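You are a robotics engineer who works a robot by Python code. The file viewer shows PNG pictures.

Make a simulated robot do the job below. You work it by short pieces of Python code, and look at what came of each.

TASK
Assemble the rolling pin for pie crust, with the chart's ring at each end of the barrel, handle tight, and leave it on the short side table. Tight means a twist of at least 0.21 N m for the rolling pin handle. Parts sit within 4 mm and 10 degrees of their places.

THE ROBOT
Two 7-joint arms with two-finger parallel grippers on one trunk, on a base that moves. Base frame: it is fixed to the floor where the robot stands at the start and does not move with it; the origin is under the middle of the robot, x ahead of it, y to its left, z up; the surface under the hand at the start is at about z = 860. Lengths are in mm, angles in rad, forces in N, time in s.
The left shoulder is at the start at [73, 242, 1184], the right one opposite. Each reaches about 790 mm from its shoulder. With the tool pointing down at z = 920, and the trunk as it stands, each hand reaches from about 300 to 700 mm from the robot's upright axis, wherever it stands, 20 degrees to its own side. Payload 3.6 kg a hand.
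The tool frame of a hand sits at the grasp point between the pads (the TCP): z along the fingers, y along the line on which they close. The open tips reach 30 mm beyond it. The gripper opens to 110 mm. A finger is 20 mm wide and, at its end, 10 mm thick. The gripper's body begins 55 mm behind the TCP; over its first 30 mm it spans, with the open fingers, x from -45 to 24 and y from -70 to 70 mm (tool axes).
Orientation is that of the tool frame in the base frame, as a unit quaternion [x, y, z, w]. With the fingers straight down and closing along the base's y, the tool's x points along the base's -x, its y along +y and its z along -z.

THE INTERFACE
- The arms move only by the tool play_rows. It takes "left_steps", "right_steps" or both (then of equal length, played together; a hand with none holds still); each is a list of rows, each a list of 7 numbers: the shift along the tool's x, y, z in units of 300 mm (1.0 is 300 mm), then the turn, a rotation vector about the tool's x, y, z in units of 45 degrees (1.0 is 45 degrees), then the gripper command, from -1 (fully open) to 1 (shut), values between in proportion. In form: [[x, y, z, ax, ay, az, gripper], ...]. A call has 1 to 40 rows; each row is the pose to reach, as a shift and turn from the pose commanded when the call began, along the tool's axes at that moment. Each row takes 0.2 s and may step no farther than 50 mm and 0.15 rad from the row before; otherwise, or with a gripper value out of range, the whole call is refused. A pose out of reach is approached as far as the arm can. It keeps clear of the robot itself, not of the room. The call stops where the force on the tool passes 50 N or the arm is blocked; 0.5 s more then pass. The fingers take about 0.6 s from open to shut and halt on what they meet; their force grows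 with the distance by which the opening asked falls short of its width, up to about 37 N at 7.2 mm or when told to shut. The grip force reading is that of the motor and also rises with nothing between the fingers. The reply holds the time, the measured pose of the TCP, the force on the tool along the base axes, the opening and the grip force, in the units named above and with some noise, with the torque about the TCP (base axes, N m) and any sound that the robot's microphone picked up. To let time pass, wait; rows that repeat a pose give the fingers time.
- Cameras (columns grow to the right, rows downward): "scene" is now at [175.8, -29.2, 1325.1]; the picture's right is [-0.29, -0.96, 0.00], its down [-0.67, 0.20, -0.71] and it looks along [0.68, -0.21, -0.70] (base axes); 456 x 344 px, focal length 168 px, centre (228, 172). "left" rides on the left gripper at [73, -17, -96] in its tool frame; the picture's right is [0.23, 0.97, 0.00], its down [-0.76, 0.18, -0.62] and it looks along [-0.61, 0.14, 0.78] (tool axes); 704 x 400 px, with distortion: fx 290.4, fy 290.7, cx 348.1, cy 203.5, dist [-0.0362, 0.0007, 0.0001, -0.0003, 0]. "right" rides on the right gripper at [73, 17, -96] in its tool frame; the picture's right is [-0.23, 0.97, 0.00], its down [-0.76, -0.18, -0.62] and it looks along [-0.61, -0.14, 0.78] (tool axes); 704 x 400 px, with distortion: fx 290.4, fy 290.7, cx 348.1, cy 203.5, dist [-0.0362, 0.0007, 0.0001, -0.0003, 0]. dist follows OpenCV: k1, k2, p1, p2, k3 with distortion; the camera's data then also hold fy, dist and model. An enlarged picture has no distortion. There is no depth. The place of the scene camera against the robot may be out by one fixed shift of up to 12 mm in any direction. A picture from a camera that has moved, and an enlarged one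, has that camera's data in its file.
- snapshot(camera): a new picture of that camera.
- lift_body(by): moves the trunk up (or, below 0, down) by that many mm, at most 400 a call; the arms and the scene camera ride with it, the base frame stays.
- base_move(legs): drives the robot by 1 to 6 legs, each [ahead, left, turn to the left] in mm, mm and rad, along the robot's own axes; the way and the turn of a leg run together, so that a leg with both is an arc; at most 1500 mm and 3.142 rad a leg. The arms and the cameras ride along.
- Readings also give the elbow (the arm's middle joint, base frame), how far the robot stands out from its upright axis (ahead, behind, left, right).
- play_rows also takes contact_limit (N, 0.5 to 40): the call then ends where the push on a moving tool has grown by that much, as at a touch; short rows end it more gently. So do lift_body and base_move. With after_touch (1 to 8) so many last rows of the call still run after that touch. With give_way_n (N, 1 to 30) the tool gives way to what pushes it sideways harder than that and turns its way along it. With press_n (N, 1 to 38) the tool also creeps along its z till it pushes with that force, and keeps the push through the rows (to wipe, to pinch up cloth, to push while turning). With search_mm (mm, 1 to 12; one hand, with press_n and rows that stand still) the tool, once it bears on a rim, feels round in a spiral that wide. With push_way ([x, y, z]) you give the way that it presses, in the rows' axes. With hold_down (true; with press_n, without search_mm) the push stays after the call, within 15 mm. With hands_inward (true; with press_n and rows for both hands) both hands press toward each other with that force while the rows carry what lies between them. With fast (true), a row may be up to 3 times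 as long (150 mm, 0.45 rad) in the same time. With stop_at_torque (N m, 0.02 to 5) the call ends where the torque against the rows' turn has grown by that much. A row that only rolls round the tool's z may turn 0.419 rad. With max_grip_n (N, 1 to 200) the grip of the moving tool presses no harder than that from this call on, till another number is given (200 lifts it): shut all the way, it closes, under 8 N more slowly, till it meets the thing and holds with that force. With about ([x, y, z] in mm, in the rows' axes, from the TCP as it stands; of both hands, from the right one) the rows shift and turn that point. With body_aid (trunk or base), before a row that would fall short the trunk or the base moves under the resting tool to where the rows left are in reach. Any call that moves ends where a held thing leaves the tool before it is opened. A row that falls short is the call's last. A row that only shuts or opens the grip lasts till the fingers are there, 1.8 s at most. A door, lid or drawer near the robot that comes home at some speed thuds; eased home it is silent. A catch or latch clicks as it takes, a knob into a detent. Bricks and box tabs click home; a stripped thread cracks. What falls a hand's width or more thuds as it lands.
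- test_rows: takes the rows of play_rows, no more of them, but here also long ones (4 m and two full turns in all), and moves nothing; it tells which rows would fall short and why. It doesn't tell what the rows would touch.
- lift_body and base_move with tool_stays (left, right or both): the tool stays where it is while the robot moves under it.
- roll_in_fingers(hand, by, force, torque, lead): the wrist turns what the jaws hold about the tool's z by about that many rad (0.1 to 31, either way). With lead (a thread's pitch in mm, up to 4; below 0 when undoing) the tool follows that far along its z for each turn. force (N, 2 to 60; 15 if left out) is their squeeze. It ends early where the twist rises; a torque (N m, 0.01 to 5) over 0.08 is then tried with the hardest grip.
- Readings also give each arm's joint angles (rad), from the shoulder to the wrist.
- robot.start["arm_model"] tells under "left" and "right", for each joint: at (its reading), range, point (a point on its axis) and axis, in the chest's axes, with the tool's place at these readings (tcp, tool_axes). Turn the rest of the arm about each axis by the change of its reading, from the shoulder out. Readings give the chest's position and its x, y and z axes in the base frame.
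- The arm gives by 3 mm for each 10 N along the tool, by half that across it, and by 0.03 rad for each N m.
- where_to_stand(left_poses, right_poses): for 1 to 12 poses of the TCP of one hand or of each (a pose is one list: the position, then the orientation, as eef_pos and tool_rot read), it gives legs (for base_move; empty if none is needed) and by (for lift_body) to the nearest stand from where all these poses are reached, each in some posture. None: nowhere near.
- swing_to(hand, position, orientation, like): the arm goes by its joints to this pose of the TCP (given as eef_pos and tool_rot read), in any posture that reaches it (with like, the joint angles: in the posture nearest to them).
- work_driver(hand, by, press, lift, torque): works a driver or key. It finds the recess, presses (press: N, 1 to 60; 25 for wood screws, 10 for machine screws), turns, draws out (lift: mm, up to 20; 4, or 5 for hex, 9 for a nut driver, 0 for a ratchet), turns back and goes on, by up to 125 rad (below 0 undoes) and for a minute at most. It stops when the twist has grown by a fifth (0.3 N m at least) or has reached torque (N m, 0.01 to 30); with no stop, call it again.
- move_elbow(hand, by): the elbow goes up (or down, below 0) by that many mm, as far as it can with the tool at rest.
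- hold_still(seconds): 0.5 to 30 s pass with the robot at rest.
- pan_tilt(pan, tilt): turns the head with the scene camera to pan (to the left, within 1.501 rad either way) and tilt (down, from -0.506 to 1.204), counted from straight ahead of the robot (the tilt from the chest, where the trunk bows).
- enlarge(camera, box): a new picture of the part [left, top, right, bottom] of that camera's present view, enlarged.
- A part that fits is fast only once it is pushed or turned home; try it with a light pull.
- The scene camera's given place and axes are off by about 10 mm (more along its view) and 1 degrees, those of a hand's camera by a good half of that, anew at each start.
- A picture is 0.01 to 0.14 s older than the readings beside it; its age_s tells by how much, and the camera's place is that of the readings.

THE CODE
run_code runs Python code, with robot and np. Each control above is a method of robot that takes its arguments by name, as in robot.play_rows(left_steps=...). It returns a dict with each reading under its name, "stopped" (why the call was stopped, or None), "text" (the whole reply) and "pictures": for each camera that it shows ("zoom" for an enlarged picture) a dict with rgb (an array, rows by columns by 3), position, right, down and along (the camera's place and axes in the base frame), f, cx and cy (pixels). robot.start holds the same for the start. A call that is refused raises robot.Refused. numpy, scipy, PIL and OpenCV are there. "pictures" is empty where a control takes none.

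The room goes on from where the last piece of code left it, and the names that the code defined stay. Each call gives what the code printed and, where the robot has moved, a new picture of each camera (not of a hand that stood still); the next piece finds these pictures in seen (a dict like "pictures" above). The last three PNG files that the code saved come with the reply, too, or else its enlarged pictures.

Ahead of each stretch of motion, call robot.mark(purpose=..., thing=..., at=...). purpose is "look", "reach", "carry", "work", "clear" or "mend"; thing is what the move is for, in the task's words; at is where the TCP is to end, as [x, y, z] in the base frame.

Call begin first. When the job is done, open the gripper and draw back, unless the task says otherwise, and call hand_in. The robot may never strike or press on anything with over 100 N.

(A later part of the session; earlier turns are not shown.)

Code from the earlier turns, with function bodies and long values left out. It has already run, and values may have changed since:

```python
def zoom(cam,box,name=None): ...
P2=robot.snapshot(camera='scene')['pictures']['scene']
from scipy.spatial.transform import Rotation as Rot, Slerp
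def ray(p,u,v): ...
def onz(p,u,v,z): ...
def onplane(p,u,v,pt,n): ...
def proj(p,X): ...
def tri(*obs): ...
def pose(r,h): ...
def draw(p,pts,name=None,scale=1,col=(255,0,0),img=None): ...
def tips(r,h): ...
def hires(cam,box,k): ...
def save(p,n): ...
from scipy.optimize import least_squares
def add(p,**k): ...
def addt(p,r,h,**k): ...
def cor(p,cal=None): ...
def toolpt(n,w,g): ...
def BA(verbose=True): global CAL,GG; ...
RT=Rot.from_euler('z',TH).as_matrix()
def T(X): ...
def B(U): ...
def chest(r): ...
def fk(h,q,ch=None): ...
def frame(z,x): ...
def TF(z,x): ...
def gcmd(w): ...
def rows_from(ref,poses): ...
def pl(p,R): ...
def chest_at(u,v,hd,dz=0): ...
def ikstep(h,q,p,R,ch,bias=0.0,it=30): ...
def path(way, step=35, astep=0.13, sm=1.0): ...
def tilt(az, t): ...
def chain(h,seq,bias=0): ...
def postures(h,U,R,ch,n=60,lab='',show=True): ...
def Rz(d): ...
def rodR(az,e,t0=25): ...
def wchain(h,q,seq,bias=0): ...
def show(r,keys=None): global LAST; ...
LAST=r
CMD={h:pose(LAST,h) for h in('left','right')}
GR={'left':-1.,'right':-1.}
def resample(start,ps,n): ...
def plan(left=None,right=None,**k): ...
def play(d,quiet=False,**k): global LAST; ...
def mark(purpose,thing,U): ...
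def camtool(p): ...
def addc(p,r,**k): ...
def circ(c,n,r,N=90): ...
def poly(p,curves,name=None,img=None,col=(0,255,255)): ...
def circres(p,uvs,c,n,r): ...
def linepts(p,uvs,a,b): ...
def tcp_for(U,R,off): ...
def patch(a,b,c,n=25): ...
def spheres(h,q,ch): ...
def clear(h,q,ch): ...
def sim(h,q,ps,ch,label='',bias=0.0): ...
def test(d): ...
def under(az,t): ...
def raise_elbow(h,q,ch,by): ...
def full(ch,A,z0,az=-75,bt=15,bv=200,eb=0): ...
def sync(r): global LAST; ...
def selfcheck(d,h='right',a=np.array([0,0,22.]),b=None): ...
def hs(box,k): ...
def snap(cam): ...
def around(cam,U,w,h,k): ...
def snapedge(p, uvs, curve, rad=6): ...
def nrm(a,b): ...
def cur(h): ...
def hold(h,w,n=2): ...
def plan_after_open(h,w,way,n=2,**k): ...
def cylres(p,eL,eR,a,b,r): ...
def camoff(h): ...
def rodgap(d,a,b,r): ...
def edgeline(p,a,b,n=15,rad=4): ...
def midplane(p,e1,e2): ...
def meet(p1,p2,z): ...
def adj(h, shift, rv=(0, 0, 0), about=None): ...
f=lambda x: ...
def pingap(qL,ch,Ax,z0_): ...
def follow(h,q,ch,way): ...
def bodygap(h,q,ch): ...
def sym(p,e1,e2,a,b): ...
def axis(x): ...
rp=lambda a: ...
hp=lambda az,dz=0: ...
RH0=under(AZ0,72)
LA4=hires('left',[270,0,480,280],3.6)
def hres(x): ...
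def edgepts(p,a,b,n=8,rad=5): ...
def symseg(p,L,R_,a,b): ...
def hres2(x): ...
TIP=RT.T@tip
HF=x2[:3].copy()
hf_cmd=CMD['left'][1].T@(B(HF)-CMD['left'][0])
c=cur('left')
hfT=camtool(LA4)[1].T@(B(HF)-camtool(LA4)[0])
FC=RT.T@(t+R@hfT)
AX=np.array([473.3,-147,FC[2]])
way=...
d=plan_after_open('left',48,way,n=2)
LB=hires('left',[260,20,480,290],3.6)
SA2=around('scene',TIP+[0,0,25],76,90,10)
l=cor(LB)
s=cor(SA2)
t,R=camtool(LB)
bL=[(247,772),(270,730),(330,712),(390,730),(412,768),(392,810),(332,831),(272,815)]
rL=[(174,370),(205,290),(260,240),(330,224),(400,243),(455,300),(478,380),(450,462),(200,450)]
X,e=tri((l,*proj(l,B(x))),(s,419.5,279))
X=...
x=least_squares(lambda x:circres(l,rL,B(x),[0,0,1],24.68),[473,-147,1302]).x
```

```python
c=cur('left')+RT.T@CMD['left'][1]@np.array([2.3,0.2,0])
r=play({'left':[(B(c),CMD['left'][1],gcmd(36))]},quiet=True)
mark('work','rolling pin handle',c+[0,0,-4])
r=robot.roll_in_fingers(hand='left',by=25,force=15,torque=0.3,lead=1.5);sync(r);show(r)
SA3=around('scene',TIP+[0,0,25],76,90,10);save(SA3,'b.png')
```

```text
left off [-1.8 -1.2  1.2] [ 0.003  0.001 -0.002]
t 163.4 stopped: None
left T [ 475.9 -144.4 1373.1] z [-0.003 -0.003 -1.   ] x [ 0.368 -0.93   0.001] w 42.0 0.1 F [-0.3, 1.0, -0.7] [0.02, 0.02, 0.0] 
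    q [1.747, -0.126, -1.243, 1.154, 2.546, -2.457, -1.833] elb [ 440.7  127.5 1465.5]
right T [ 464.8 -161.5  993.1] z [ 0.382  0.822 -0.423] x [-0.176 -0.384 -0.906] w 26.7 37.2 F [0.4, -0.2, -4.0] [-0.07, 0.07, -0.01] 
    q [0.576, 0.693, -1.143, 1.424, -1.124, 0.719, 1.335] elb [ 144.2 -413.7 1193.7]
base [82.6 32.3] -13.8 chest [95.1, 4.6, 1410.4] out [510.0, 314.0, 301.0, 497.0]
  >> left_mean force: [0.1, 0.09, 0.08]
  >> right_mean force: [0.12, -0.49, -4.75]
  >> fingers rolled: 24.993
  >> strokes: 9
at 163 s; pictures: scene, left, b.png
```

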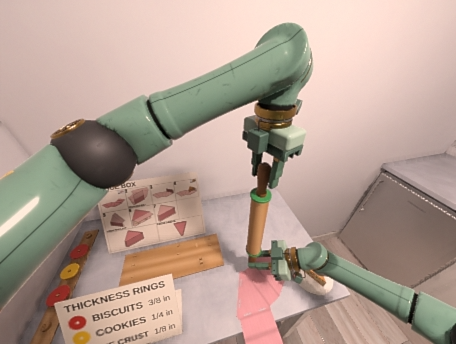

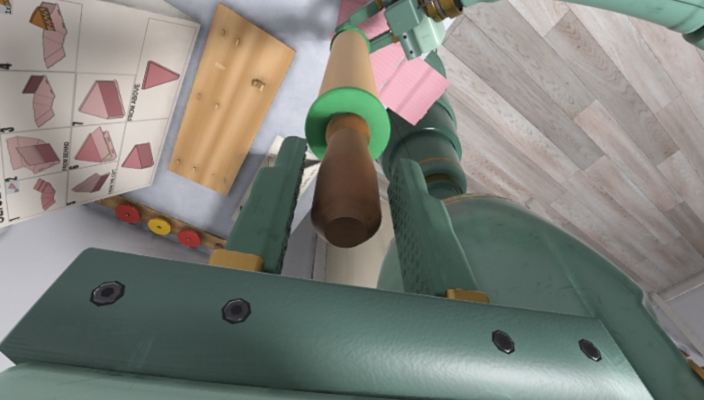

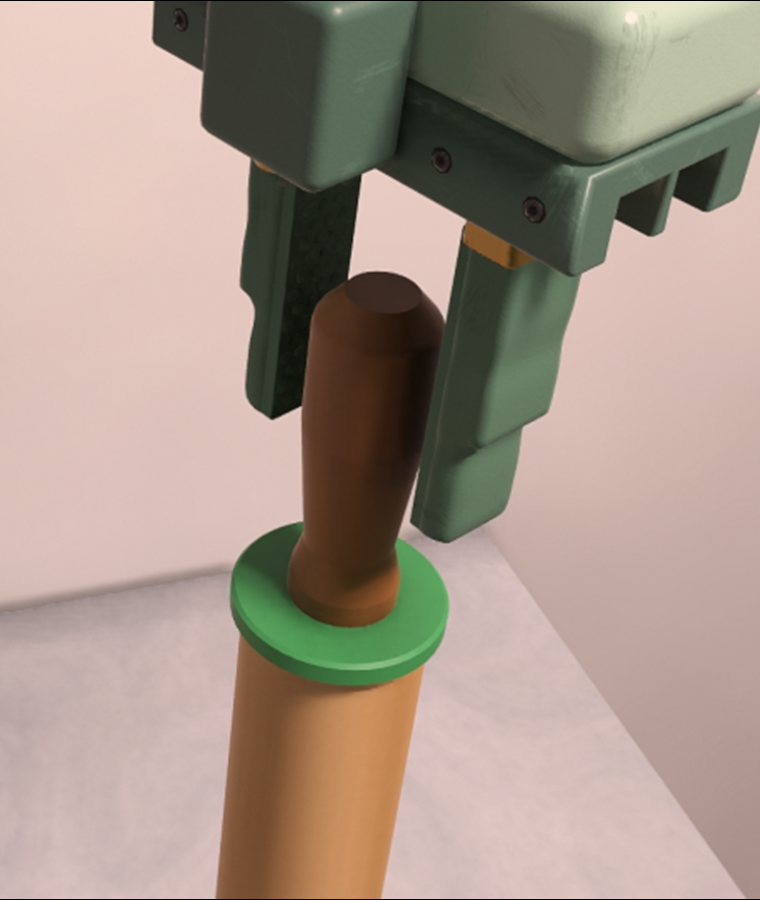

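```python
print(r['text'][-400:])
SG=around('scene',TIP+[0,2,-12],40,30,20);save(SG,'a.png')
LB=hires('left',[260,20,480,290],3.6);save(LB,'b.png')
def gap(s,ringpts,facepts):
    c=least_squares(lambda x:circres(s,ringpts,B([x[0],x[1],1301.5]),[0,0,1],24.68),[473,-146]).x
    z=least_squares(lambda x:circres(s,facepts,B([c[0],c[1],x[0]])+x[1]*s['right'],[0,0,1],12.85),[1305,0]).x;return c,z[0]-1301.5,z[1]
print(gap(cor(SA2),[(258,592),(280,645),(330,671),(390,677),(450,657),(472,612),(450,565),(290,542)],[(325,605),(350,618),(375,622),(405,616)]))
print(gap(cor(SA3),[(233,585),(255,635),(305,661),(365,666),(425,645),(447,602),(425,558),(265,535)],[(297,608),(322,623),(348,627),(380,620)]))
```

```text
0.693, -1.143, 1.424, -1.124, 0.719, 1.335]
right_elbow: [4.1, -438.1, 1193.7]
trunk travel left (down, up): [-522.0, 241.0]
robot x, y, heading: [88.6, 4.1, -0.567]
stands out: [510.0, 314.0, 301.0, 497.0]
chest position: [95.1, 4.6, 1410.4]
chest axes: [[0.8435, -0.5368, -0.0216], [0.5369, 0.8437, 0.0001], [0.0182, -0.0117, 0.9998]]
head pan, tilt: [0.0, 0.648]
fingers rolled: 24.993
strokes: 9
(array([ 469.21 , -146.352]), np.float64(5.688491943938288), np.float64(-0.06452299527693243))
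(array([ 471.938, -141.033]), np.float64(0.9051054702990768), np.float64(0.3466187965803521))
at 163 s; pictures: a.png, b.png
```

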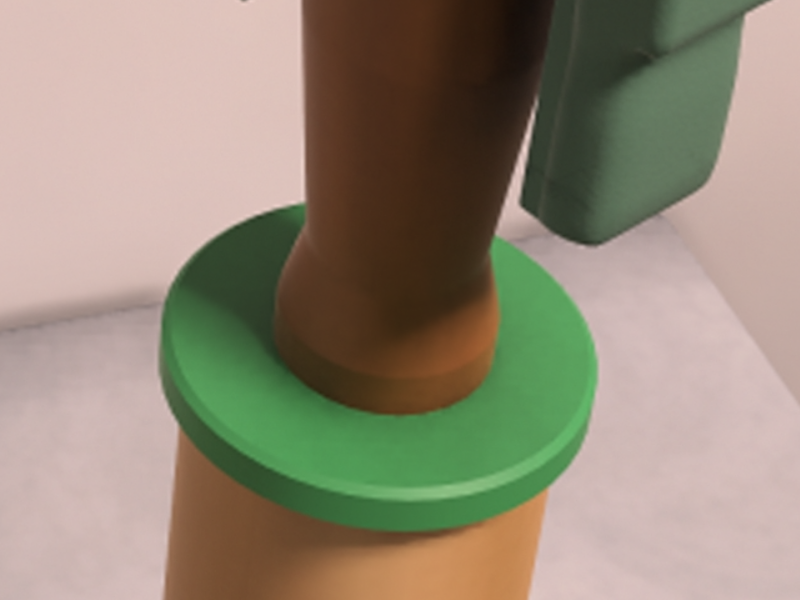

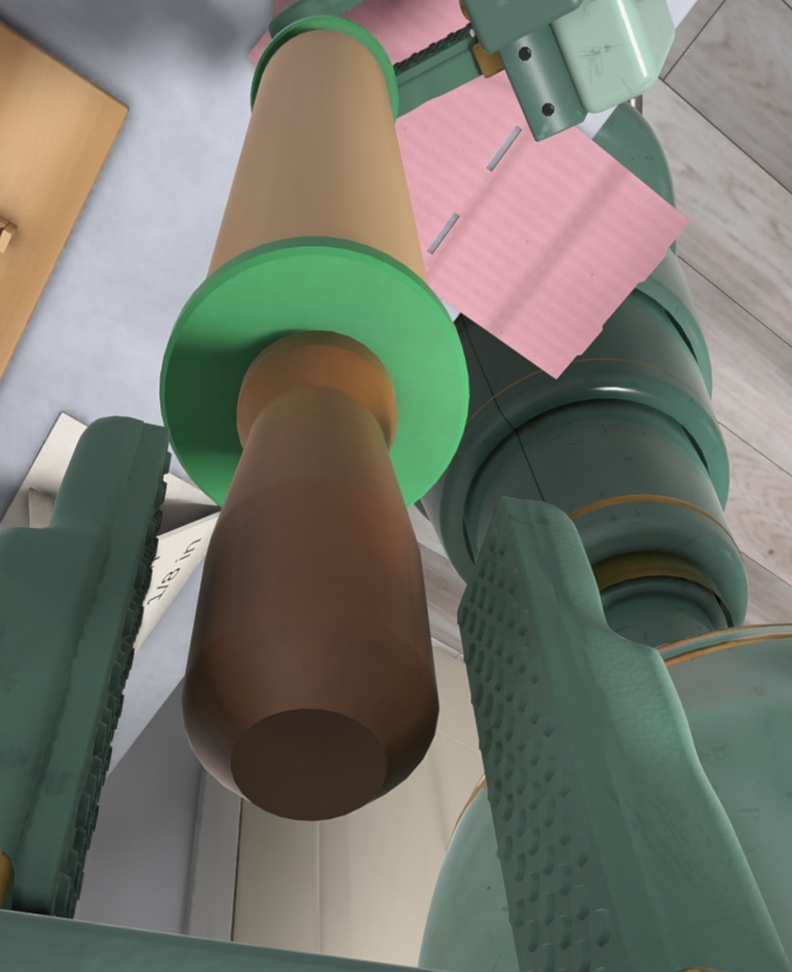

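```python
r=robot.roll_in_fingers(hand='left',by=8,force=20,torque=0.3,lead=1.5);sync(r);show(r)
SA4=around('scene',TIP+[0,0,25],76,90,10);save(SA4,'b.png')
```

```text
t 171.3 stopped: the twist at the wrist rose to the torque asked for
left T [ 476.6 -143.5 1373.6] z [-0.011 -0.004 -1.   ] x [-0.035 -0.999  0.005] w 41.7 0.0 F [0.1, -1.5, 0.7] [0.03, -0.03, 0.01] 
    q [1.695, -0.143, -1.162, 1.152, 2.564, -2.583, -2.15] elb [ 439.3  125.7 1451.6]
right T [ 464.7 -161.6  993.1] z [ 0.386  0.82  -0.422] x [-0.178 -0.383 -0.906] w 26.7 37.2 F [-0.3, 0.5, -4.4] [-0.06, 0.06, 0.05] 
    q [0.576, 0.693, -1.143, 1.424, -1.124, 0.717, 1.335] elb [ 144.2 -413.7 1193.7]
base [82.6 32.3] -13.8 chest [95.0, 4.5, 1410.4] out [488.0, 314.0, 302.0, 497.0]
  >> left_mean force: [-0.01, 0.43, -0.28]
  >> right_mean force: [0.34, -0.36, -3.87]
  >> fingers rolled: 0.297
  >> strokes: 2
at 171 s; pictures: scene, left, b.png
```

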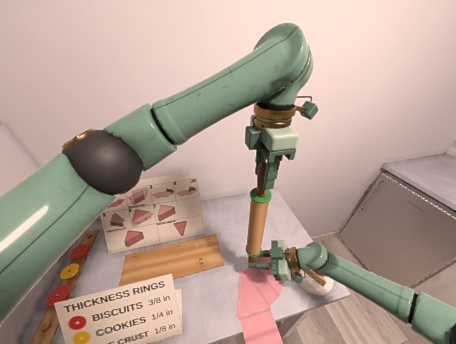

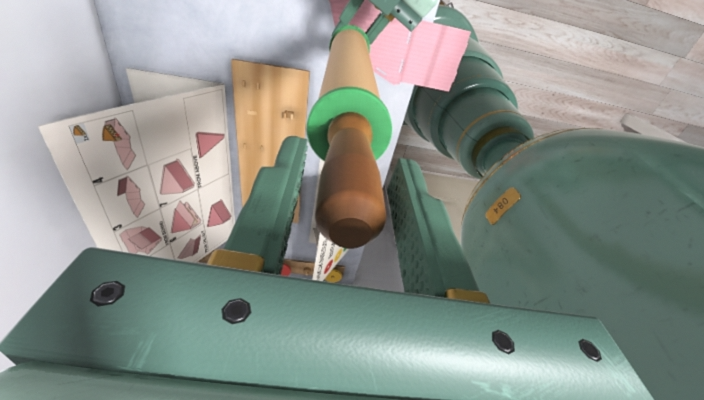

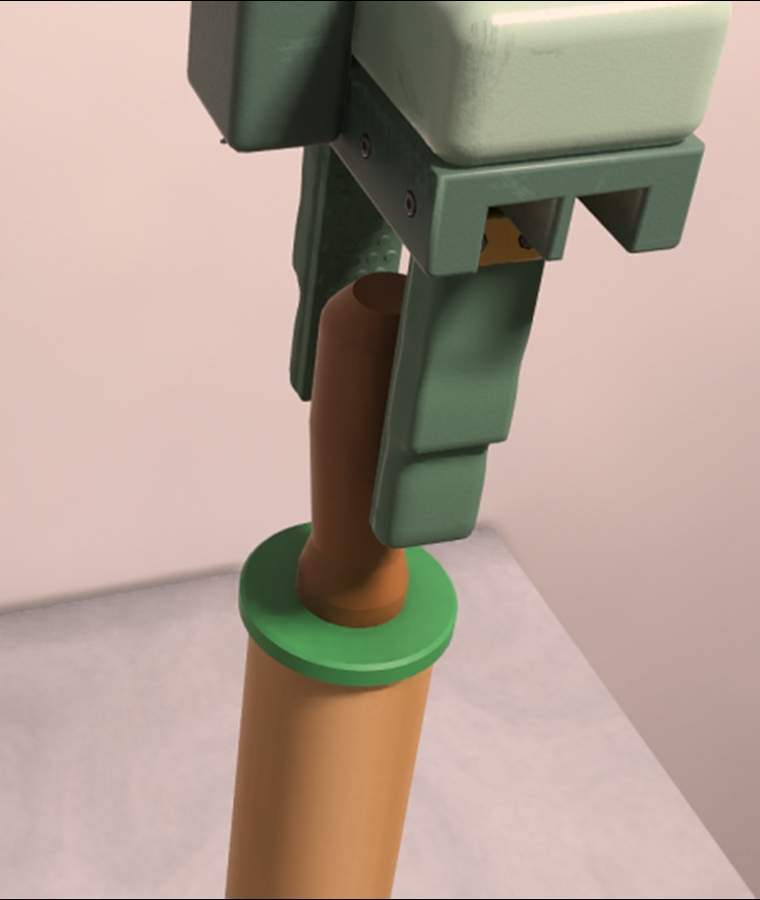

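```python
t,R=camtool(snap('right'));g=RT.T@(t+R@[0,0,20.5]);p=snap('left');top_=RT.T@onz(cor(p),351,232,1385.5);print(g,top_)
MID=g+(top_-g)*(1175-g[2])/(top_[2]-g[2]);print(MID)
RB_=tilt(-88,90);tm=tcp_for(MID,RB_,[0,0,14]);c=cur('left')
d=plan(left=[(c+[0,65,-5],tilt(-90,20),72),(tm+[-2,70,25],tilt(-88,80),72),(tm+[-1,35,0],RB_,72),(tm+[1,0,0],RB_,72)]);test(d)
q=np.array(LAST['left_joint angles']);o=[]
for p,R,g_ in d['left']:
    q=ikstep('left',q,p,R,chest(LAST))[0];tp=T(p+R@[0,0,30]);o.append((pingap(q,chest(LAST),MID,1065)[0],bodygap('left',q,chest(LAST)),round(tp[1]-MID[1]),round(tp[2]),round((1-g_)*55)))
print(o)
```

```text
[ 474.603 -145.578  985.511] [ 475.145 -140.533 1385.5  ]
[ 474.86  -143.188 1175.   ]
left  18 err 0.001 m 0.00 dq 1.22 [ 0.98  0.53 -1.56  1.72  0.74  0.24 -3.  ] elb [ 423.  337. 1248.] {}
every row is in reach
[(11, 115, 0, 1344, 36), (11, 117, 6, 1343, 36), (16, 117, 18, 1342, 47), (29, 112, 35, 1340, 60), (43, 113, 47, 1333, 72), (51, 119, 52, 1320, 72), (53, 118, 52, 1303, 72), (53, 103, 52, 1285, 72), (59, 80, 51, 1268, 72), (72, 47, 51, 1251, 72), (89, 89, 52, 1234, 72), (97, 88, 52, 1218, 72), (97, 88, 48, 1202, 72), (86, 87, 35, 1188, 72), (65, 88, 13, 1179, 72), (47, 91, -5, 1176, 72), (38, 91, -14, 1175, 72), (36, 91, -16, 1175, 72)]
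at 171 s; pictures: scene
```

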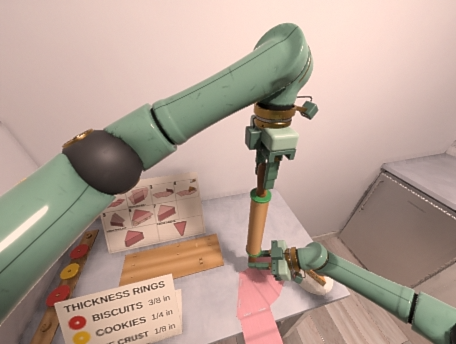

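```python
GR['left']=gcmd(44);UP=130
RB_=tilt(-68,85);M2=MID+[0,0,UP];tm=tcp_for(M2,RB_,[0,0,14]);back=-RT.T@RB_[:,2]
dl=plan(left=[(c+[0,65,-3],tilt(-88,15),72),(tm+back*72+[0,0,15],tilt(-70,78),72),(tm+back*35,RB_,72),(tm+[1,0,0],RB_,72)])['left']
dr=plan(right=[(cur('right')+[0,0,UP],None,None)],step=28)['right'];k=3
d={'left':dl,'right':[(*CMD['right'],GR['right'])]*k+dr+[dr[-1]]*(len(dl)-k-len(dr))};test(d)
q=np.array(LAST['left_joint angles']);o=[]
for (p,R,g_),(pr,_,_) in zip(d['left'],d['right']):
    q=ikstep('left',q,p,R,chest(LAST))[0];tp=T(p+R@[0,0,30]);dz=pr[2]-CMD['right'][0][2];o.append((pingap(q,chest(LAST),MID,1065+dz)[0],bodygap('left',q,chest(LAST)),round(np.linalg.norm((tp-MID)[:2])),round(tp[2]-dz),round((1-g_)*55)))
print(o)
```

```text
left  18 err 0.001 m 0.03 dq 0.26 [ 0.36  0.01 -0.59  2.17  0.79 -1.12 -2.97] elb [ 284.  220. 1124.] {}
right  18 err 0.000 m 0.69 dq 0.10 [ 0.81  0.9  -1.23  1.82 -1.26  0.62  1.84] elb [ 150. -464. 1266.] {}
every row is in reach
[(11, 115, 2, 1344, 44), (12, 117, 8, 1343, 44), (19, 116, 24, 1342, 55), (34, 108, 42, 1339, 68), (44, 103, 52, 1330, 72), (47, 100, 54, 1309, 72), (35, 98, 53, 1281, 72), (34, 83, 52, 1252, 72), (47, 65, 52, 1225, 72), (65, 48, 52, 1206, 72), (83, 31, 53, 1196, 72), (97, 15, 53, 1193, 72), (97, -6, 50, 1190, 72), (86, -23, 36, 1185, 72), (65, -19, 14, 1179, 72), (46, -15, 6, 1175, 72), (37, -13, 15, 1174, 72), (35, -12, 16, 1174, 72)]
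at 171 s; pictures: scene
```

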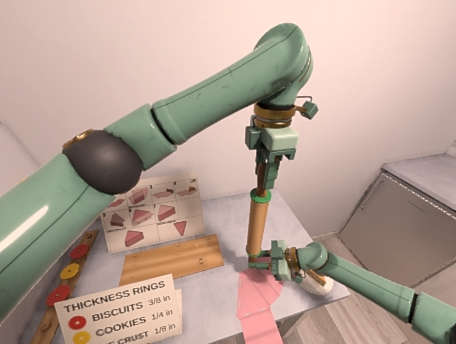

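```python
def trial(way,UP,lab):
    dl=plan(left=way)['left'];q=sim('left',LAST['left_joint angles'],dl,chest(LAST),lab);print('   bodygap',bodygap('left',q,chest(LAST)));return q
for UP in(130,190):
  for az,t_ in((-85,70),(-90,85),(-100,80)):
    RB_=tilt(az,t_);M2=MID+[0,0,UP];tm=tcp_for(M2,RB_,[0,0,14]);back=-RT.T@RB_[:,2]
    q=trial([(c+[0,65,-3],tilt(-88,15),72),(tm+back*72+[0,0,15],tilt(az,t_-7),72),(tm,RB_,72)],UP,'up %d %d %d'%(UP,az,t_))
    wchain('left',q,[('    place',chest_at(82,32,np.radians(-14),50),[([560,50,900],tilt(-104,t_-90))])])
```

```text
left up 130 -85 70 15 err 0.001 m 0.02 dq 0.18 [ 0.53 -0.12 -0.4   2.03  1.36 -1.74 -2.99] elb [ 321.  175. 1154.] {}
   bodygap 17
left     place 17 err 0.001 m 0.00 dq 0.27 [ 1.01  0.33 -1.14  1.65  2.04 -2.86 -2.36] elb [ 462.  262. 1045.] {'chart': (-48, 'upper', 14), 'table': (39, 'upper', 0)}
left up 130 -90 85 17 err 0.198 m 0.00 dq 1.88 [ 1.22  0.59 -1.42  1.97  1.21 -0.17 -3.  ] elb [ 451.  348. 1314.] {}
   bodygap 102
left     place 17 err 0.001 m 0.00 dq 0.86 [ 2.07  0.16 -2.57  1.75 -1.49  0.83 -0.52] elb [ 512.  209. 1316.] {'chart': (13, 'upper', 0)}
left up 130 -100 80 17 err 0.255 m 0.00 dq 0.18 [ 0.48 -0.4  -0.03  1.86  1.7  -2.16 -3.  ] elb [ 285.  109. 1166.] {}
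   bodygap -1
left     place 17 err 0.000 m 0.00 dq 0.23 [ 0.83  0.3  -0.86  1.72  1.91 -2.86 -2.52] elb [ 430.  268. 1008.] {'chart': (-39, 'upper', 15)}
left up 190 -85 70 15 err 0.000 m 0.19 dq 0.18 [ 0.67 -0.21 -0.34  2.03  1.44 -1.95 -2.8 ] elb [ 346.  143. 1186.] {}
   bodygap 35
left     place 17 err 0.001 m 0.14 dq 0.10 [ 1.06  0.35 -1.21  1.65  1.98 -2.73 -2.44] elb [ 470.  266. 1056.] {'chart': (-48, 'upper', 11)}
left up 190 -90 85 17 err 0.004 m 0.00 dq 1.57 [ 1.14  0.54 -1.14  2.01  1.39 -0.48 -3.  ] elb [ 449.  336. 1299.] {}
   bodygap 102
left     place 17 err 0.001 m 0.00 dq 0.66 [ 2.07  0.16 -2.57  1.75 -1.49  0.83 -0.52] elb [ 512.  209. 1316.] {'chart': (-3, 'upper', 0)}
left up 190 -100 80 17 err 0.079 m 0.00 dq 0.17 [ 0.62 -0.4  -0.06  1.87  1.74 -2.15 -3.  ] elb [ 316.  100. 1190.] {}
   bodygap 26
left     place 17 err 0.000 m 0.00 dq 0.26 [ 0.83  0.3  -0.86  1.72  1.91 -2.86 -2.52] elb [ 430.  268. 1008.] {'chart': (-39, 'upper', 14)}
at 171 s; pictures: none, as the robot has not moved
```

```python
UP=130;RB_=under(-85,82);M2=MID+[0,0,UP];tm=tcp_for(M2,RB_,[0,0,14]);back=-RT.T@RB_[:,2]
dl=plan(left=[(c+[0,55,0],tilt(-85,0),60),(c+[10,115,-5],tilt(0,0),66),(c+[0,110,-30],under(-110,35),72),(tm+back*72+[0,0,5],under(-85,72),72),(tm+back*35,RB_,72),(tm+[1,0,0],RB_,72)],astep=0.14)['left']
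dr=plan(right=[(cur('right')+[0,0,UP],None,None)],step=16)['right'];k=len(dl)-len(dr)-6
d={'left':dl,'right':[(*CMD['right'],GR['right'])]*k+dr+[dr[-1]]*(len(dl)-k-len(dr))};test(d)
q=np.array(LAST['left_joint angles']);o=[]
for (p,R,g_),(pr,_,_) in zip(d['left'],d['right']):
    q=ikstep('left',q,p,R,chest(LAST))[0];w=(1-g_)*55;tp=[T(p+R@[0,s_*(w/2+5),25]) for s_ in(-1,1)];dz=pr[2]-CMD['right'][0][2];o.append((pingap(q,chest(LAST),MID,1065+dz)[0],bodygap('left',q,chest(LAST)),min(round(np.linalg.norm((t_-MID)[:2])) for t_ in tp),round(tp[0][2]-dz)))
print(o)
```

```text
left  34 err 0.001 m 0.23 dq 0.36 [ 1.18  0.58 -1.36  2.03  0.83 -0.36  0.6 ] elb [ 449.  346. 1305.] {}
right  34 err 0.001 m 0.69 dq 0.06 [ 0.81  0.9  -1.23  1.82 -1.26  0.62  1.84] elb [ 150. -464. 1266.] {}
left hand would fall short: row 29, 30, 31, 32, 33, 34 (row 29: joint 6, 7 at its end (1 is at the shoulder); short by 3.0 mm and 1.763 rad; another posture of the arm reaches the last pose; with body_aid the robot looks for a place from which the rows are in reach)
[(11, 115, 26, 1348), (12, 116, 28, 1348), (18, 116, 42, 1348), (27, 115, 56, 1348), (32, 114, 61, 1348), (34, 112, 61, 1348), (32, 111, 60, 1347), (30, 109, 60, 1347), (29, 108, 60, 1346), (28, 107, 61, 1346), (29, 107, 63, 1345), (30, 106, 66, 1345), (32, 106, 70, 1344), (35, 107, 74, 1343), (39, 112, 76, 1341), (43, 119, 76, 1337), (45, 126, 76, 1329), (47, 132, 76, 1317), (51, 137, 77, 1301), (57, 141, 79, 1284), (66, 144, 81, 1268), (73, 146, 83, 1252), (76, 147, 86, 1236), (80, 146, 87, 1220), (84, 137, 86, 1204), (88, 124, 83, 1193), (92, 110, 80, 1187), (95, 97, 77, 1185), (95, 86, 73, 1184), (86, 82, 61, 1182), (66, 84, 46, 1178), (47, 90, 40, 1175), (37, 93, 41, 1174), (35, 94, 41, 1174)]
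at 171 s; pictures: scene
```

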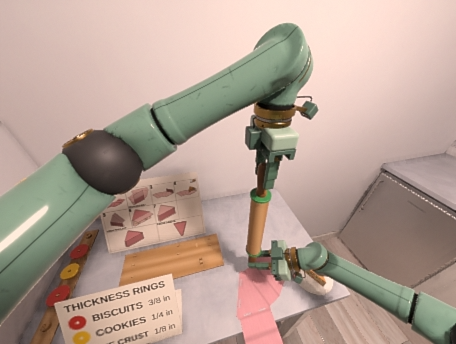

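```python
UP=170;RB_=under(-76,73);M2=MID+[0,0,UP];tm=tcp_for(M2,RB_,[0,0,15]);back=-RT.T@RB_[:,2]
dl=plan(left=[(c+[0,55,0],tilt(-85,0),60),(c+[10,115,0],tilt(0,0),66),(c+[0,110,0],under(-105,30),72),(tm+back*72+[0,0,5],under(-78,60),72),(tm+back*35,RB_,72),(tm+[1,0,-1],RB_,72)],astep=0.14)['left']
dr=plan(right=[(cur('right')+[0,0,UP],None,None)],step=16)['right'];k=len(dl)-len(dr)-5
d={'left':dl,'right':[(*CMD['right'],GR['right'])]*k+dr+[dr[-1]]*(len(dl)-k-len(dr))};test(d)
q=np.array(LAST['left_joint angles']);o=[]
for (p,R,g_),(pr,_,_) in zip(d['left'],d['right']):
    q=ikstep('left',q,p,R,chest(LAST))[0];w=(1-g_)*55;tp=[T(p+R@[0,s_*(w/2+5),25]) for s_ in(-1,1)];dz=pr[2]-CMD['right'][0][2];o.append((pingap(q,chest(LAST),MID,1065+dz)[0],bodygap('left',q,chest(LAST)),min(round(np.linalg.norm((t_-MID)[:2])) for t_ in tp),round(tp[0][2]-dz)))
print(o)
```

```text
left  34 err 0.001 m 0.21 dq 0.36 [ 1.57  0.55 -1.57  2.13  0.73 -0.66  1.24] elb [ 471.  333. 1404.] {}
right  34 err 0.001 m 0.61 dq 0.06 [ 0.9   0.95 -1.24  1.9  -1.3   0.64  1.97] elb [ 152. -474. 1287.] {}
left hand would fall short: row 27, 28, 29, 30, 31, 32, 33, 34 (row 27: joint 6, 7 at its end (1 is at the shoulder); short by 2.0 mm and 1.745 rad; another posture of the arm reaches the last pose; with body_aid the robot looks for a place from which the rows are in reach)
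[(11, 115, 26, 1348), (12, 116, 28, 1348), (18, 116, 43, 1348), (27, 115, 56, 1349), (32, 113, 61, 1349), (35, 112, 61, 1349), (33, 111, 60, 1349), (32, 109, 60, 1349), (31, 108, 60, 1349), (31, 107, 62, 1349), (31, 107, 63, 1349), (33, 106, 66, 1349), (35, 106, 70, 1349), (39, 107, 74, 1348), (43, 111, 76, 1347), (45, 116, 76, 1341), (45, 121, 77, 1330), (46, 125, 78, 1315), (49, 128, 79, 1300), (56, 130, 82, 1285), (64, 130, 84, 1270), (68, 130, 87, 1255), (70, 128, 90, 1241), (72, 124, 92, 1227), (75, 117, 90, 1213), (78, 110, 86, 1200), (80, 90, 82, 1191), (82, 69, 77, 1189), (81, 61, 70, 1190), (73, 64, 59, 1187), (57, 72, 46, 1181), (40, 81, 40, 1175), (30, 85, 41, 1172), (29, 86, 41, 1171)]
at 171 s; pictures: scene
```

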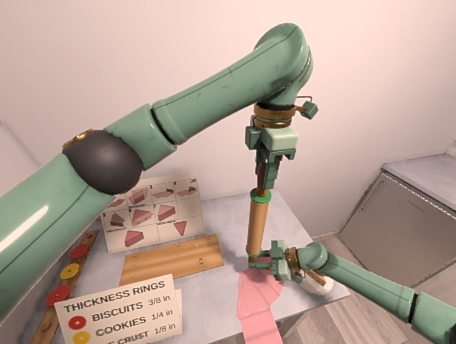

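```python
def rows_from(ref,poses):
    p0,R0_=ref;out=[];prev=np.zeros(3)
    for p,R,g in poses:
        v=Rot.from_matrix(R0_.T@R).as_rotvec();n=np.linalg.norm(v)
        if n>1e-6:
            w=v*(1-2*np.pi/n)
            if np.linalg.norm(w-prev)<np.linalg.norm(v-prev): v=w
        prev=v;out.append(list(map(float,np.concatenate([R0_.T@(p-p0)/300,v/(np.pi/4),[g]]))))
    return out
test(d);rw=np.array(rows_from(CMD['left'],d['left']));print(np.linalg.norm(np.diff(rw[:,3:6],axis=0),axis=1).max()*np.pi/4)
```

```text
left  34 err 0.001 m 0.21 dq 0.36 [ 1.57  0.55 -1.57  2.13  0.73 -0.66  1.24] elb [ 471.  333. 1404.] {}
right  34 err 0.001 m 0.61 dq 0.06 [ 0.9   0.95 -1.24  1.9  -1.3   0.64  1.97] elb [ 152. -474. 1287.] {}
every row is in reach
0.20208592781229492
at 171 s; pictures: scene
```

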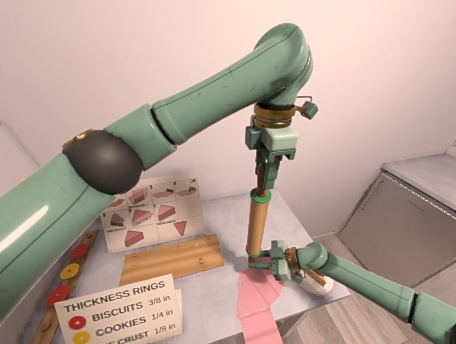

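```python
mark('reach','rolling pin barrel',tm)
try:
    r=play(d)
    LB=hires('left',[220,0,520,290],3);save(LB,'a.png')
    SA=around('scene',M2,110,150,6);save(SA,'b.png')
except robot.Refused as e: print('refused',e)
```

```text
left off [-0.  -1.2 -1.1] [-0.001 -0.002  0.   ]
right off [ 0.2 -0.   0.2] [-0.002  0.001  0.002]
t 178.3 stopped: None
left T [ 472.4 -130.5 1347.3] z [ 0.232 -0.928 -0.291] x [-0.069  0.283 -0.957] w 71.9 0.0 F [0.1, -0.8, -0.1] [-0.07, -0.02, 0.0] 
    q [1.621, 0.553, -1.621, 2.136, 0.674, -0.637, 1.311] elb [ 470.7  333.5 1415.6]
right T [ 464.9 -161.6 1163.3] z [ 0.385  0.82  -0.424] x [-0.178 -0.385 -0.906] w 26.7 37.4 F [0.0, -0.3, -3.8] [-0.03, 0.08, 0.01] 
    q [0.908, 0.951, -1.246, 1.906, -1.3, 0.637, 1.972] elb [ 152.3 -476.3 1288.2]
base [82.6 32.3] -13.8 chest [95.5, 3.6, 1409.3] out [476.0, 314.0, 440.0, 552.0]
  >> left joints allow a turn about the tool's z of: [6.283, -2.618]
  >> right joints allow a turn about the tool's z of: [2.618, -4.887]
at 178 s; pictures: scene, right, left, a.png, b.png
```

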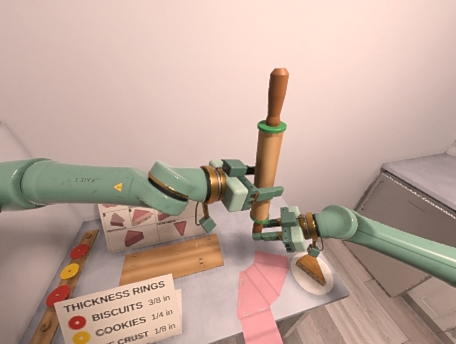

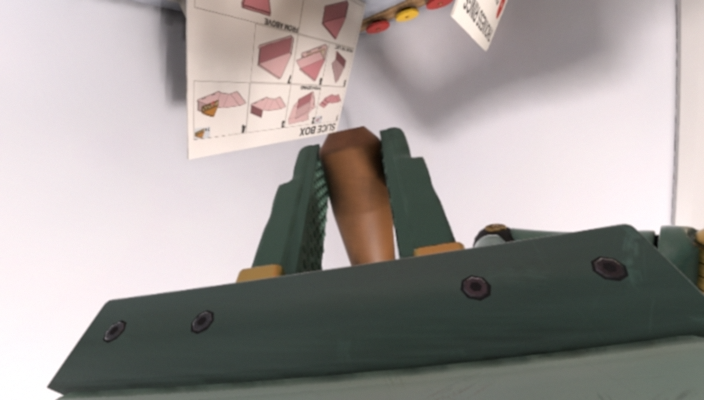

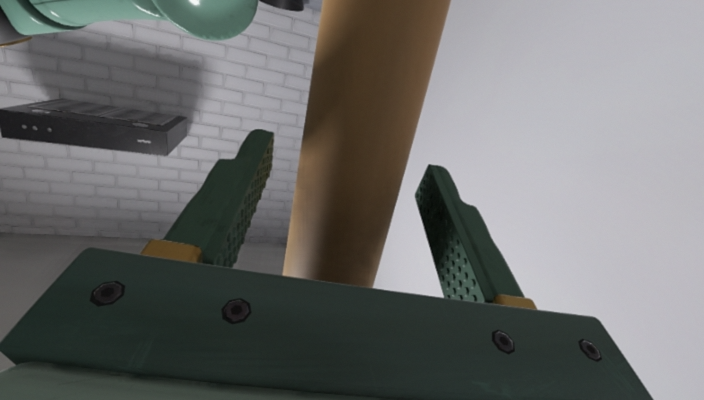

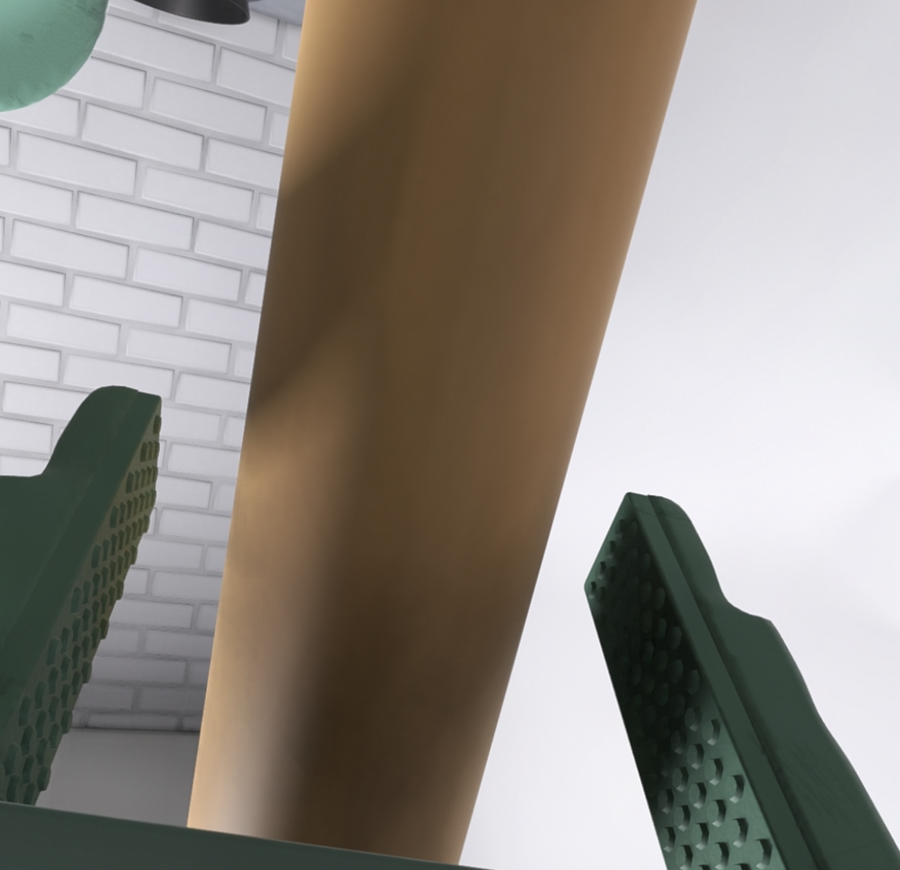

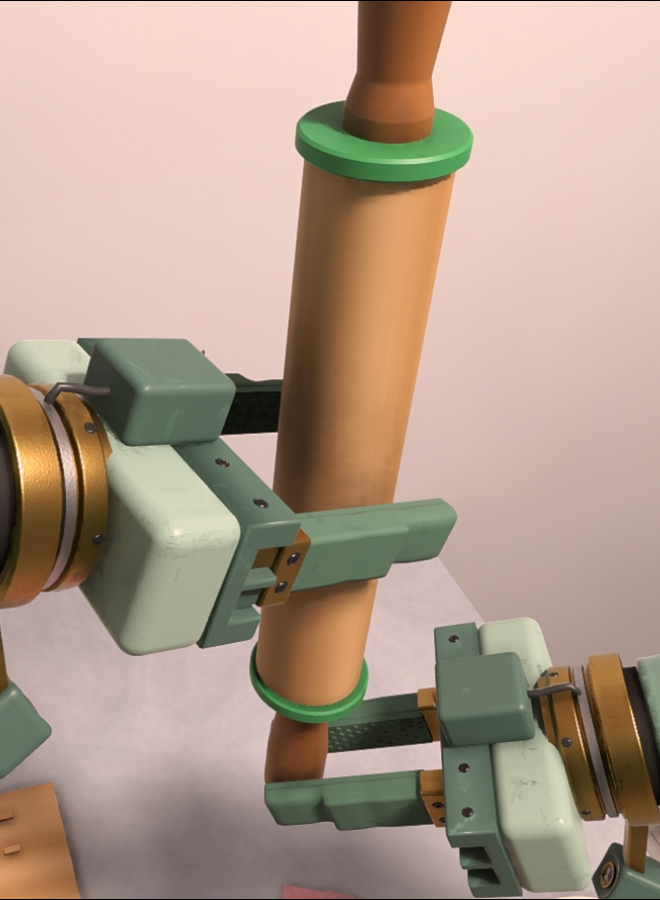

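```python
r=play({'left':hold('left',0,1)},quiet=True);print(r['left_gripper_width'],r['left_force'],r['right_force'])
assert 42<r['left_gripper_width']<46
cr=cur('right');backr=-RT.T@CMD['right'][1][:,2]
d=plan_after_open('right',60,[(cr+backr*50,None,60),(cr+[-35,-95,10],rodR(80,90),60)],n=2);test(d)
mark('clear','rolling pin',cr+[-35,-95,10])
r=play(d)
p=cor(P2);print('side table corner if 860:',T(onz(p,50,176,860)),'if 750:',T(onz(p,50,176,750)),'on wall plane',T(onplane(p,50,176,B([0,600,0]),B([0,1,0]))))
```

```text
left off [-0.5 -1.4 -1.3] [-0.004  0.001 -0.003]
44.4 [-1.0, 0.1, 0.2] [2.2, 0.8, -2.7]
right  10 err 0.001 m 0.59 dq 0.19 [ 0.9   1.07 -1.14  1.69 -1.09  1.23  1.3 ] elb [ 124. -493. 1308.] {}
every row is in reach
right off [ 1.3 -1.1  1. ] [ 0.002 -0.004 -0.002]
t 182.0 stopped: None
left T [ 472.3 -130.7 1346.9] z [ 0.229 -0.929 -0.291] x [-0.068  0.283 -0.957] w 44.4 37.4 F [0.3, 0.3, 0.3] [0.09, -0.06, 0.04] 
    q [1.621, 0.553, -1.623, 2.136, 0.675, -0.637, 1.307] elb [ 471.7  332.3 1414.8]
right T [ 431.  -257.6 1174.1] z [ 0.16   0.893 -0.421] x [-0.071 -0.415 -0.907] w 59.8 0.0 F [-0.1, -0.7, 0.5] [0.0, 0.01, -0.03] 
    q [0.895, 1.072, -1.14, 1.686, -1.091, 1.232, 1.297] elb [ 120.8 -490.7 1309.8]
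base [82.6 32.3] -13.8 chest [95.6, 3.5, 1409.2] out [473.0, 314.0, 440.0, 575.0]
  >> right joints allow a turn about the tool's z of: [1.745, -4.363]
side table corner if 860: [-1032.5   585.6   860. ] if 750: [-1268.8   685.5   750. ] on wall plane [-1066.7   600.    844.1]
at 182 s; pictures: scene, right, left
```

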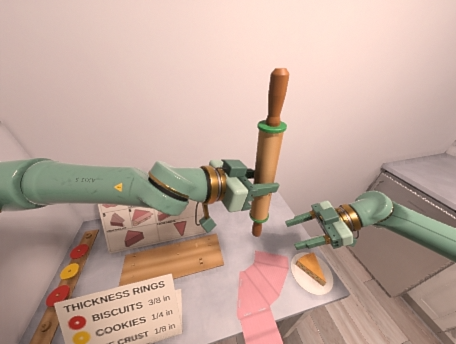

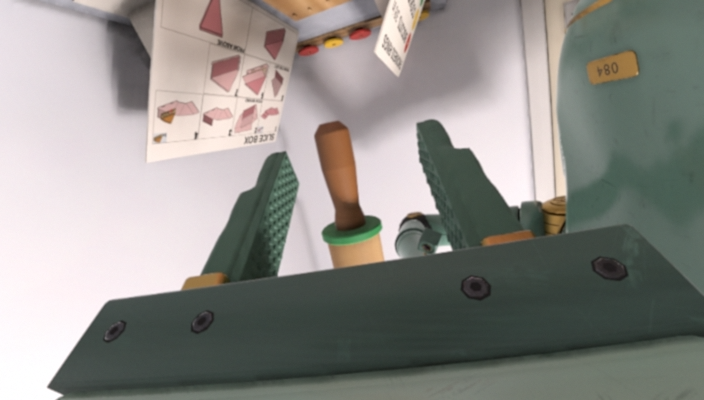

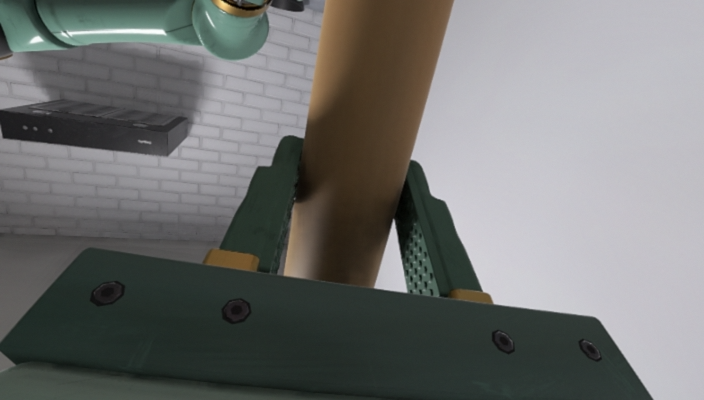

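```python
def legs_to(*targets):
    x,y,hd=LAST['robot x, y, heading'];p=np.array([x,y,0.]);out=[]
    for u,v,dth in targets:
        q=B([u,v,0]);a=np.radians(dth);w=Rot.from_euler('z',-(hd+a/2)).apply(q-p)/np.sinc(a/2/np.pi);out.append([float(w[0]),float(w[1]),float(a)]);p=q;hd+=a
    return out
L=legs_to((-60,-80,30),(-250,-180,115));print(L)
mark('carry','rolling pin to the short side table',[-500,160,1347])
r=robot.base_move(legs=L);sync(r);show(r)
r=robot.pan_tilt(pan=0.75,tilt=0.35);LAST=r
PV=hs([0,0,456,344],3);save(PV,'a.png')
```

```text
[[-146.5931946224374, -110.52651856342165, 0.5235987755982988], [-177.68945462768514, 183.57387185382098, 2.007128639793479]]
t 188.8 stopped: None
left T [-474.5  179.4 1347.1] z [ 0.33   0.897 -0.293] x [-0.104 -0.275 -0.956] w 44.4 37.0 F [0.5, 0.4, 0.5] [-0.02, 0.06, 0.02] 
    q [1.621, 0.555, -1.623, 2.136, 0.674, -0.635, 1.306] elb [-732.3 -205.7 1416.5]
right T [-369.1  260.7 1172. ] z [-0.632 -0.651 -0.422] x [ 0.29   0.306 -0.907] w 59.8 0.0 F [0.1, 0.4, 0.6] [-0.04, 0.01, -0.04] 
    q [0.895, 1.072, -1.14, 1.688, -1.091, 1.232, 1.297] elb [  16.7  282.2 1306.1]
base [-241.8 -177.3] 132.2 chest [-290.9, -83.9, 1409.6] out [473.0, 303.0, 441.0, 575.0]
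  >> cut short: leg 2
at 190 s; pictures: scene, right, left, a.png
```

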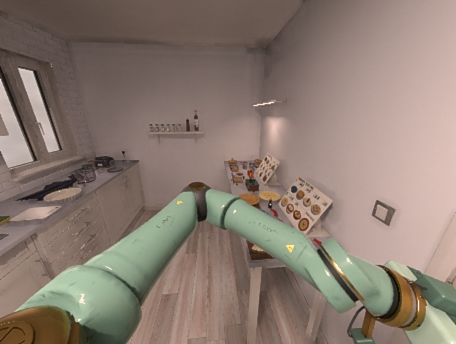

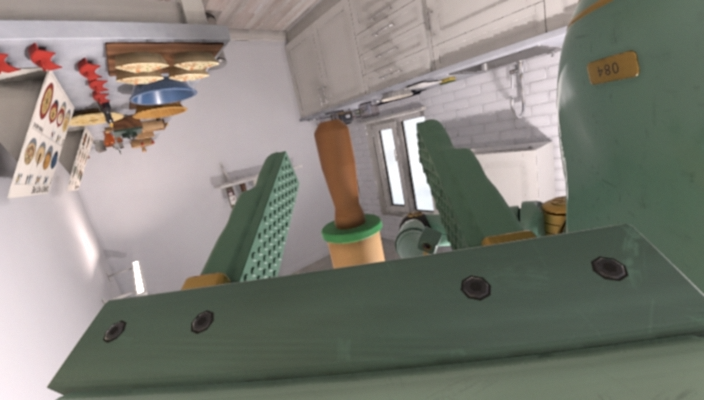

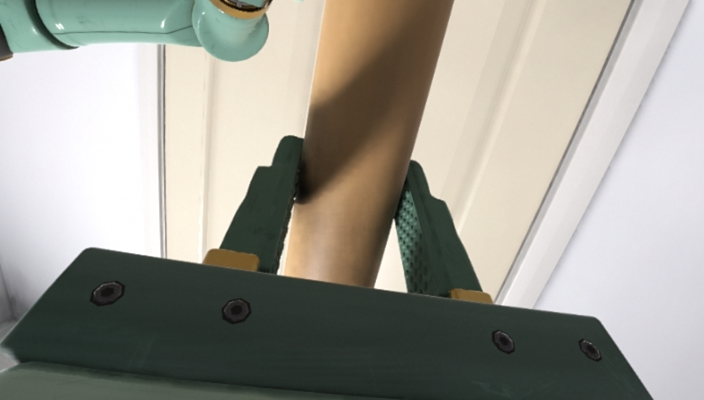

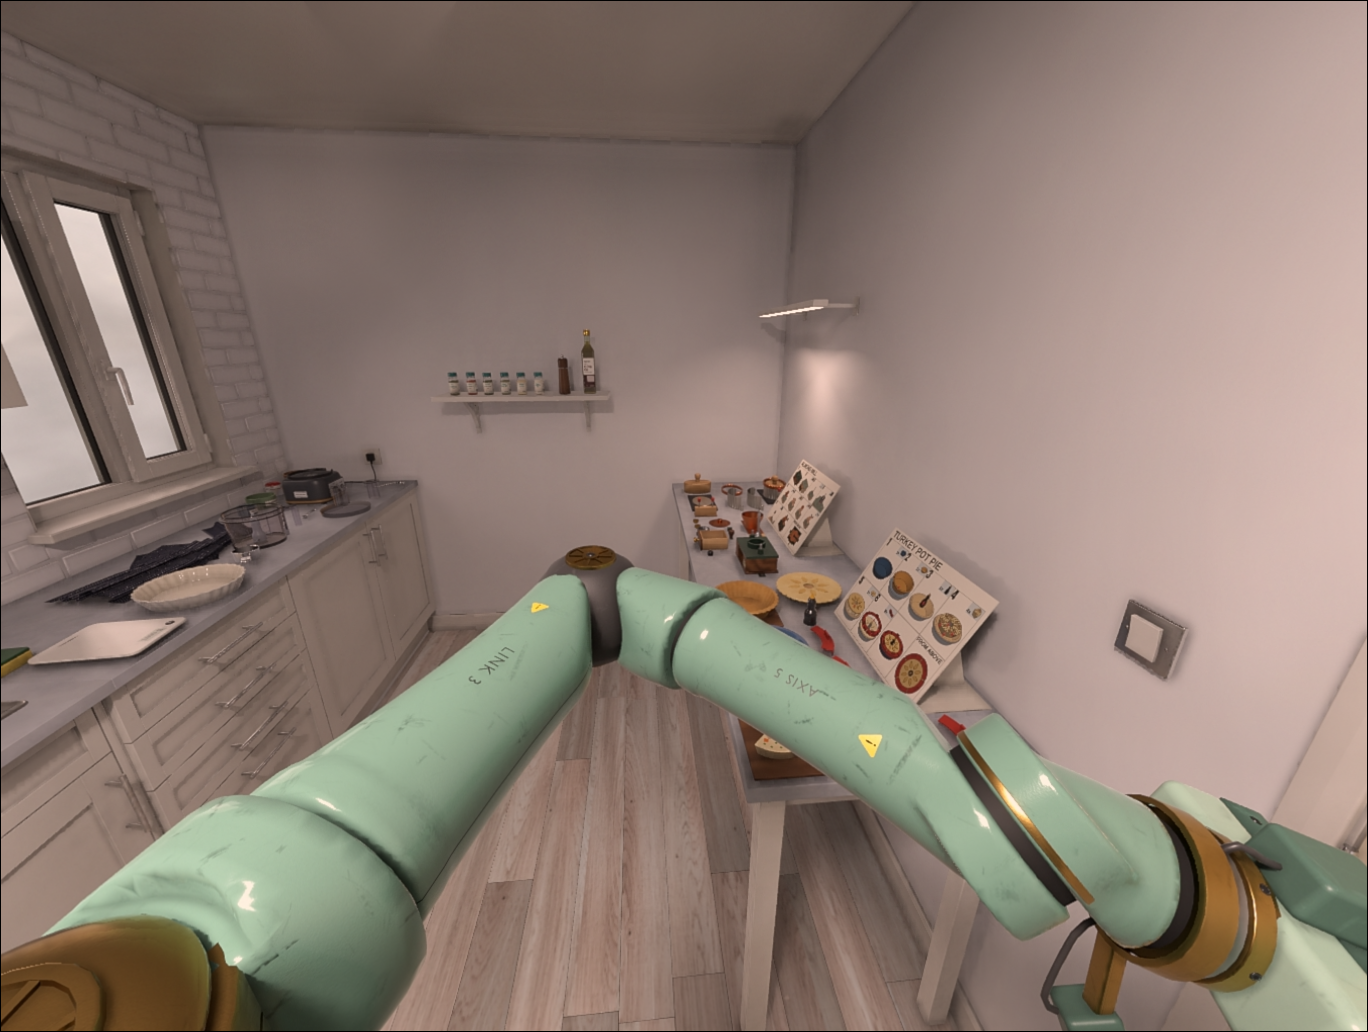

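```python
PV2=hs([205,140,345,275],8);save(PV2,'a.png')
PV3=hires('right',[0,0,260,200],5);save(PV3,'b.png')
PV4=hs([210,150,290,210],14);save(PV4,'c.png')
p=cor(PV)
for n,uv,z in(('near front',(748,788),860),('far front',(672,484),860),('far back',(778,484),860),('leg foot back',(932,1018),0),('end wall',(432,630),0),('counter end',(417,481),900)): print(n,T(onz(p,*uv,z)))
```

```text
near front [-1045.9    17.2   860. ]
far front [-3038.2    -1.3   860. ]
far back [-2991.2   578.1   860. ]
leg foot back [-1096.9   533.8     0. ]
end wall [-3053.5 -1416.8     0. ]
counter end [-3064.3 -1353.5   900. ]
at 190 s; pictures: a.png, b.png, c.png
```

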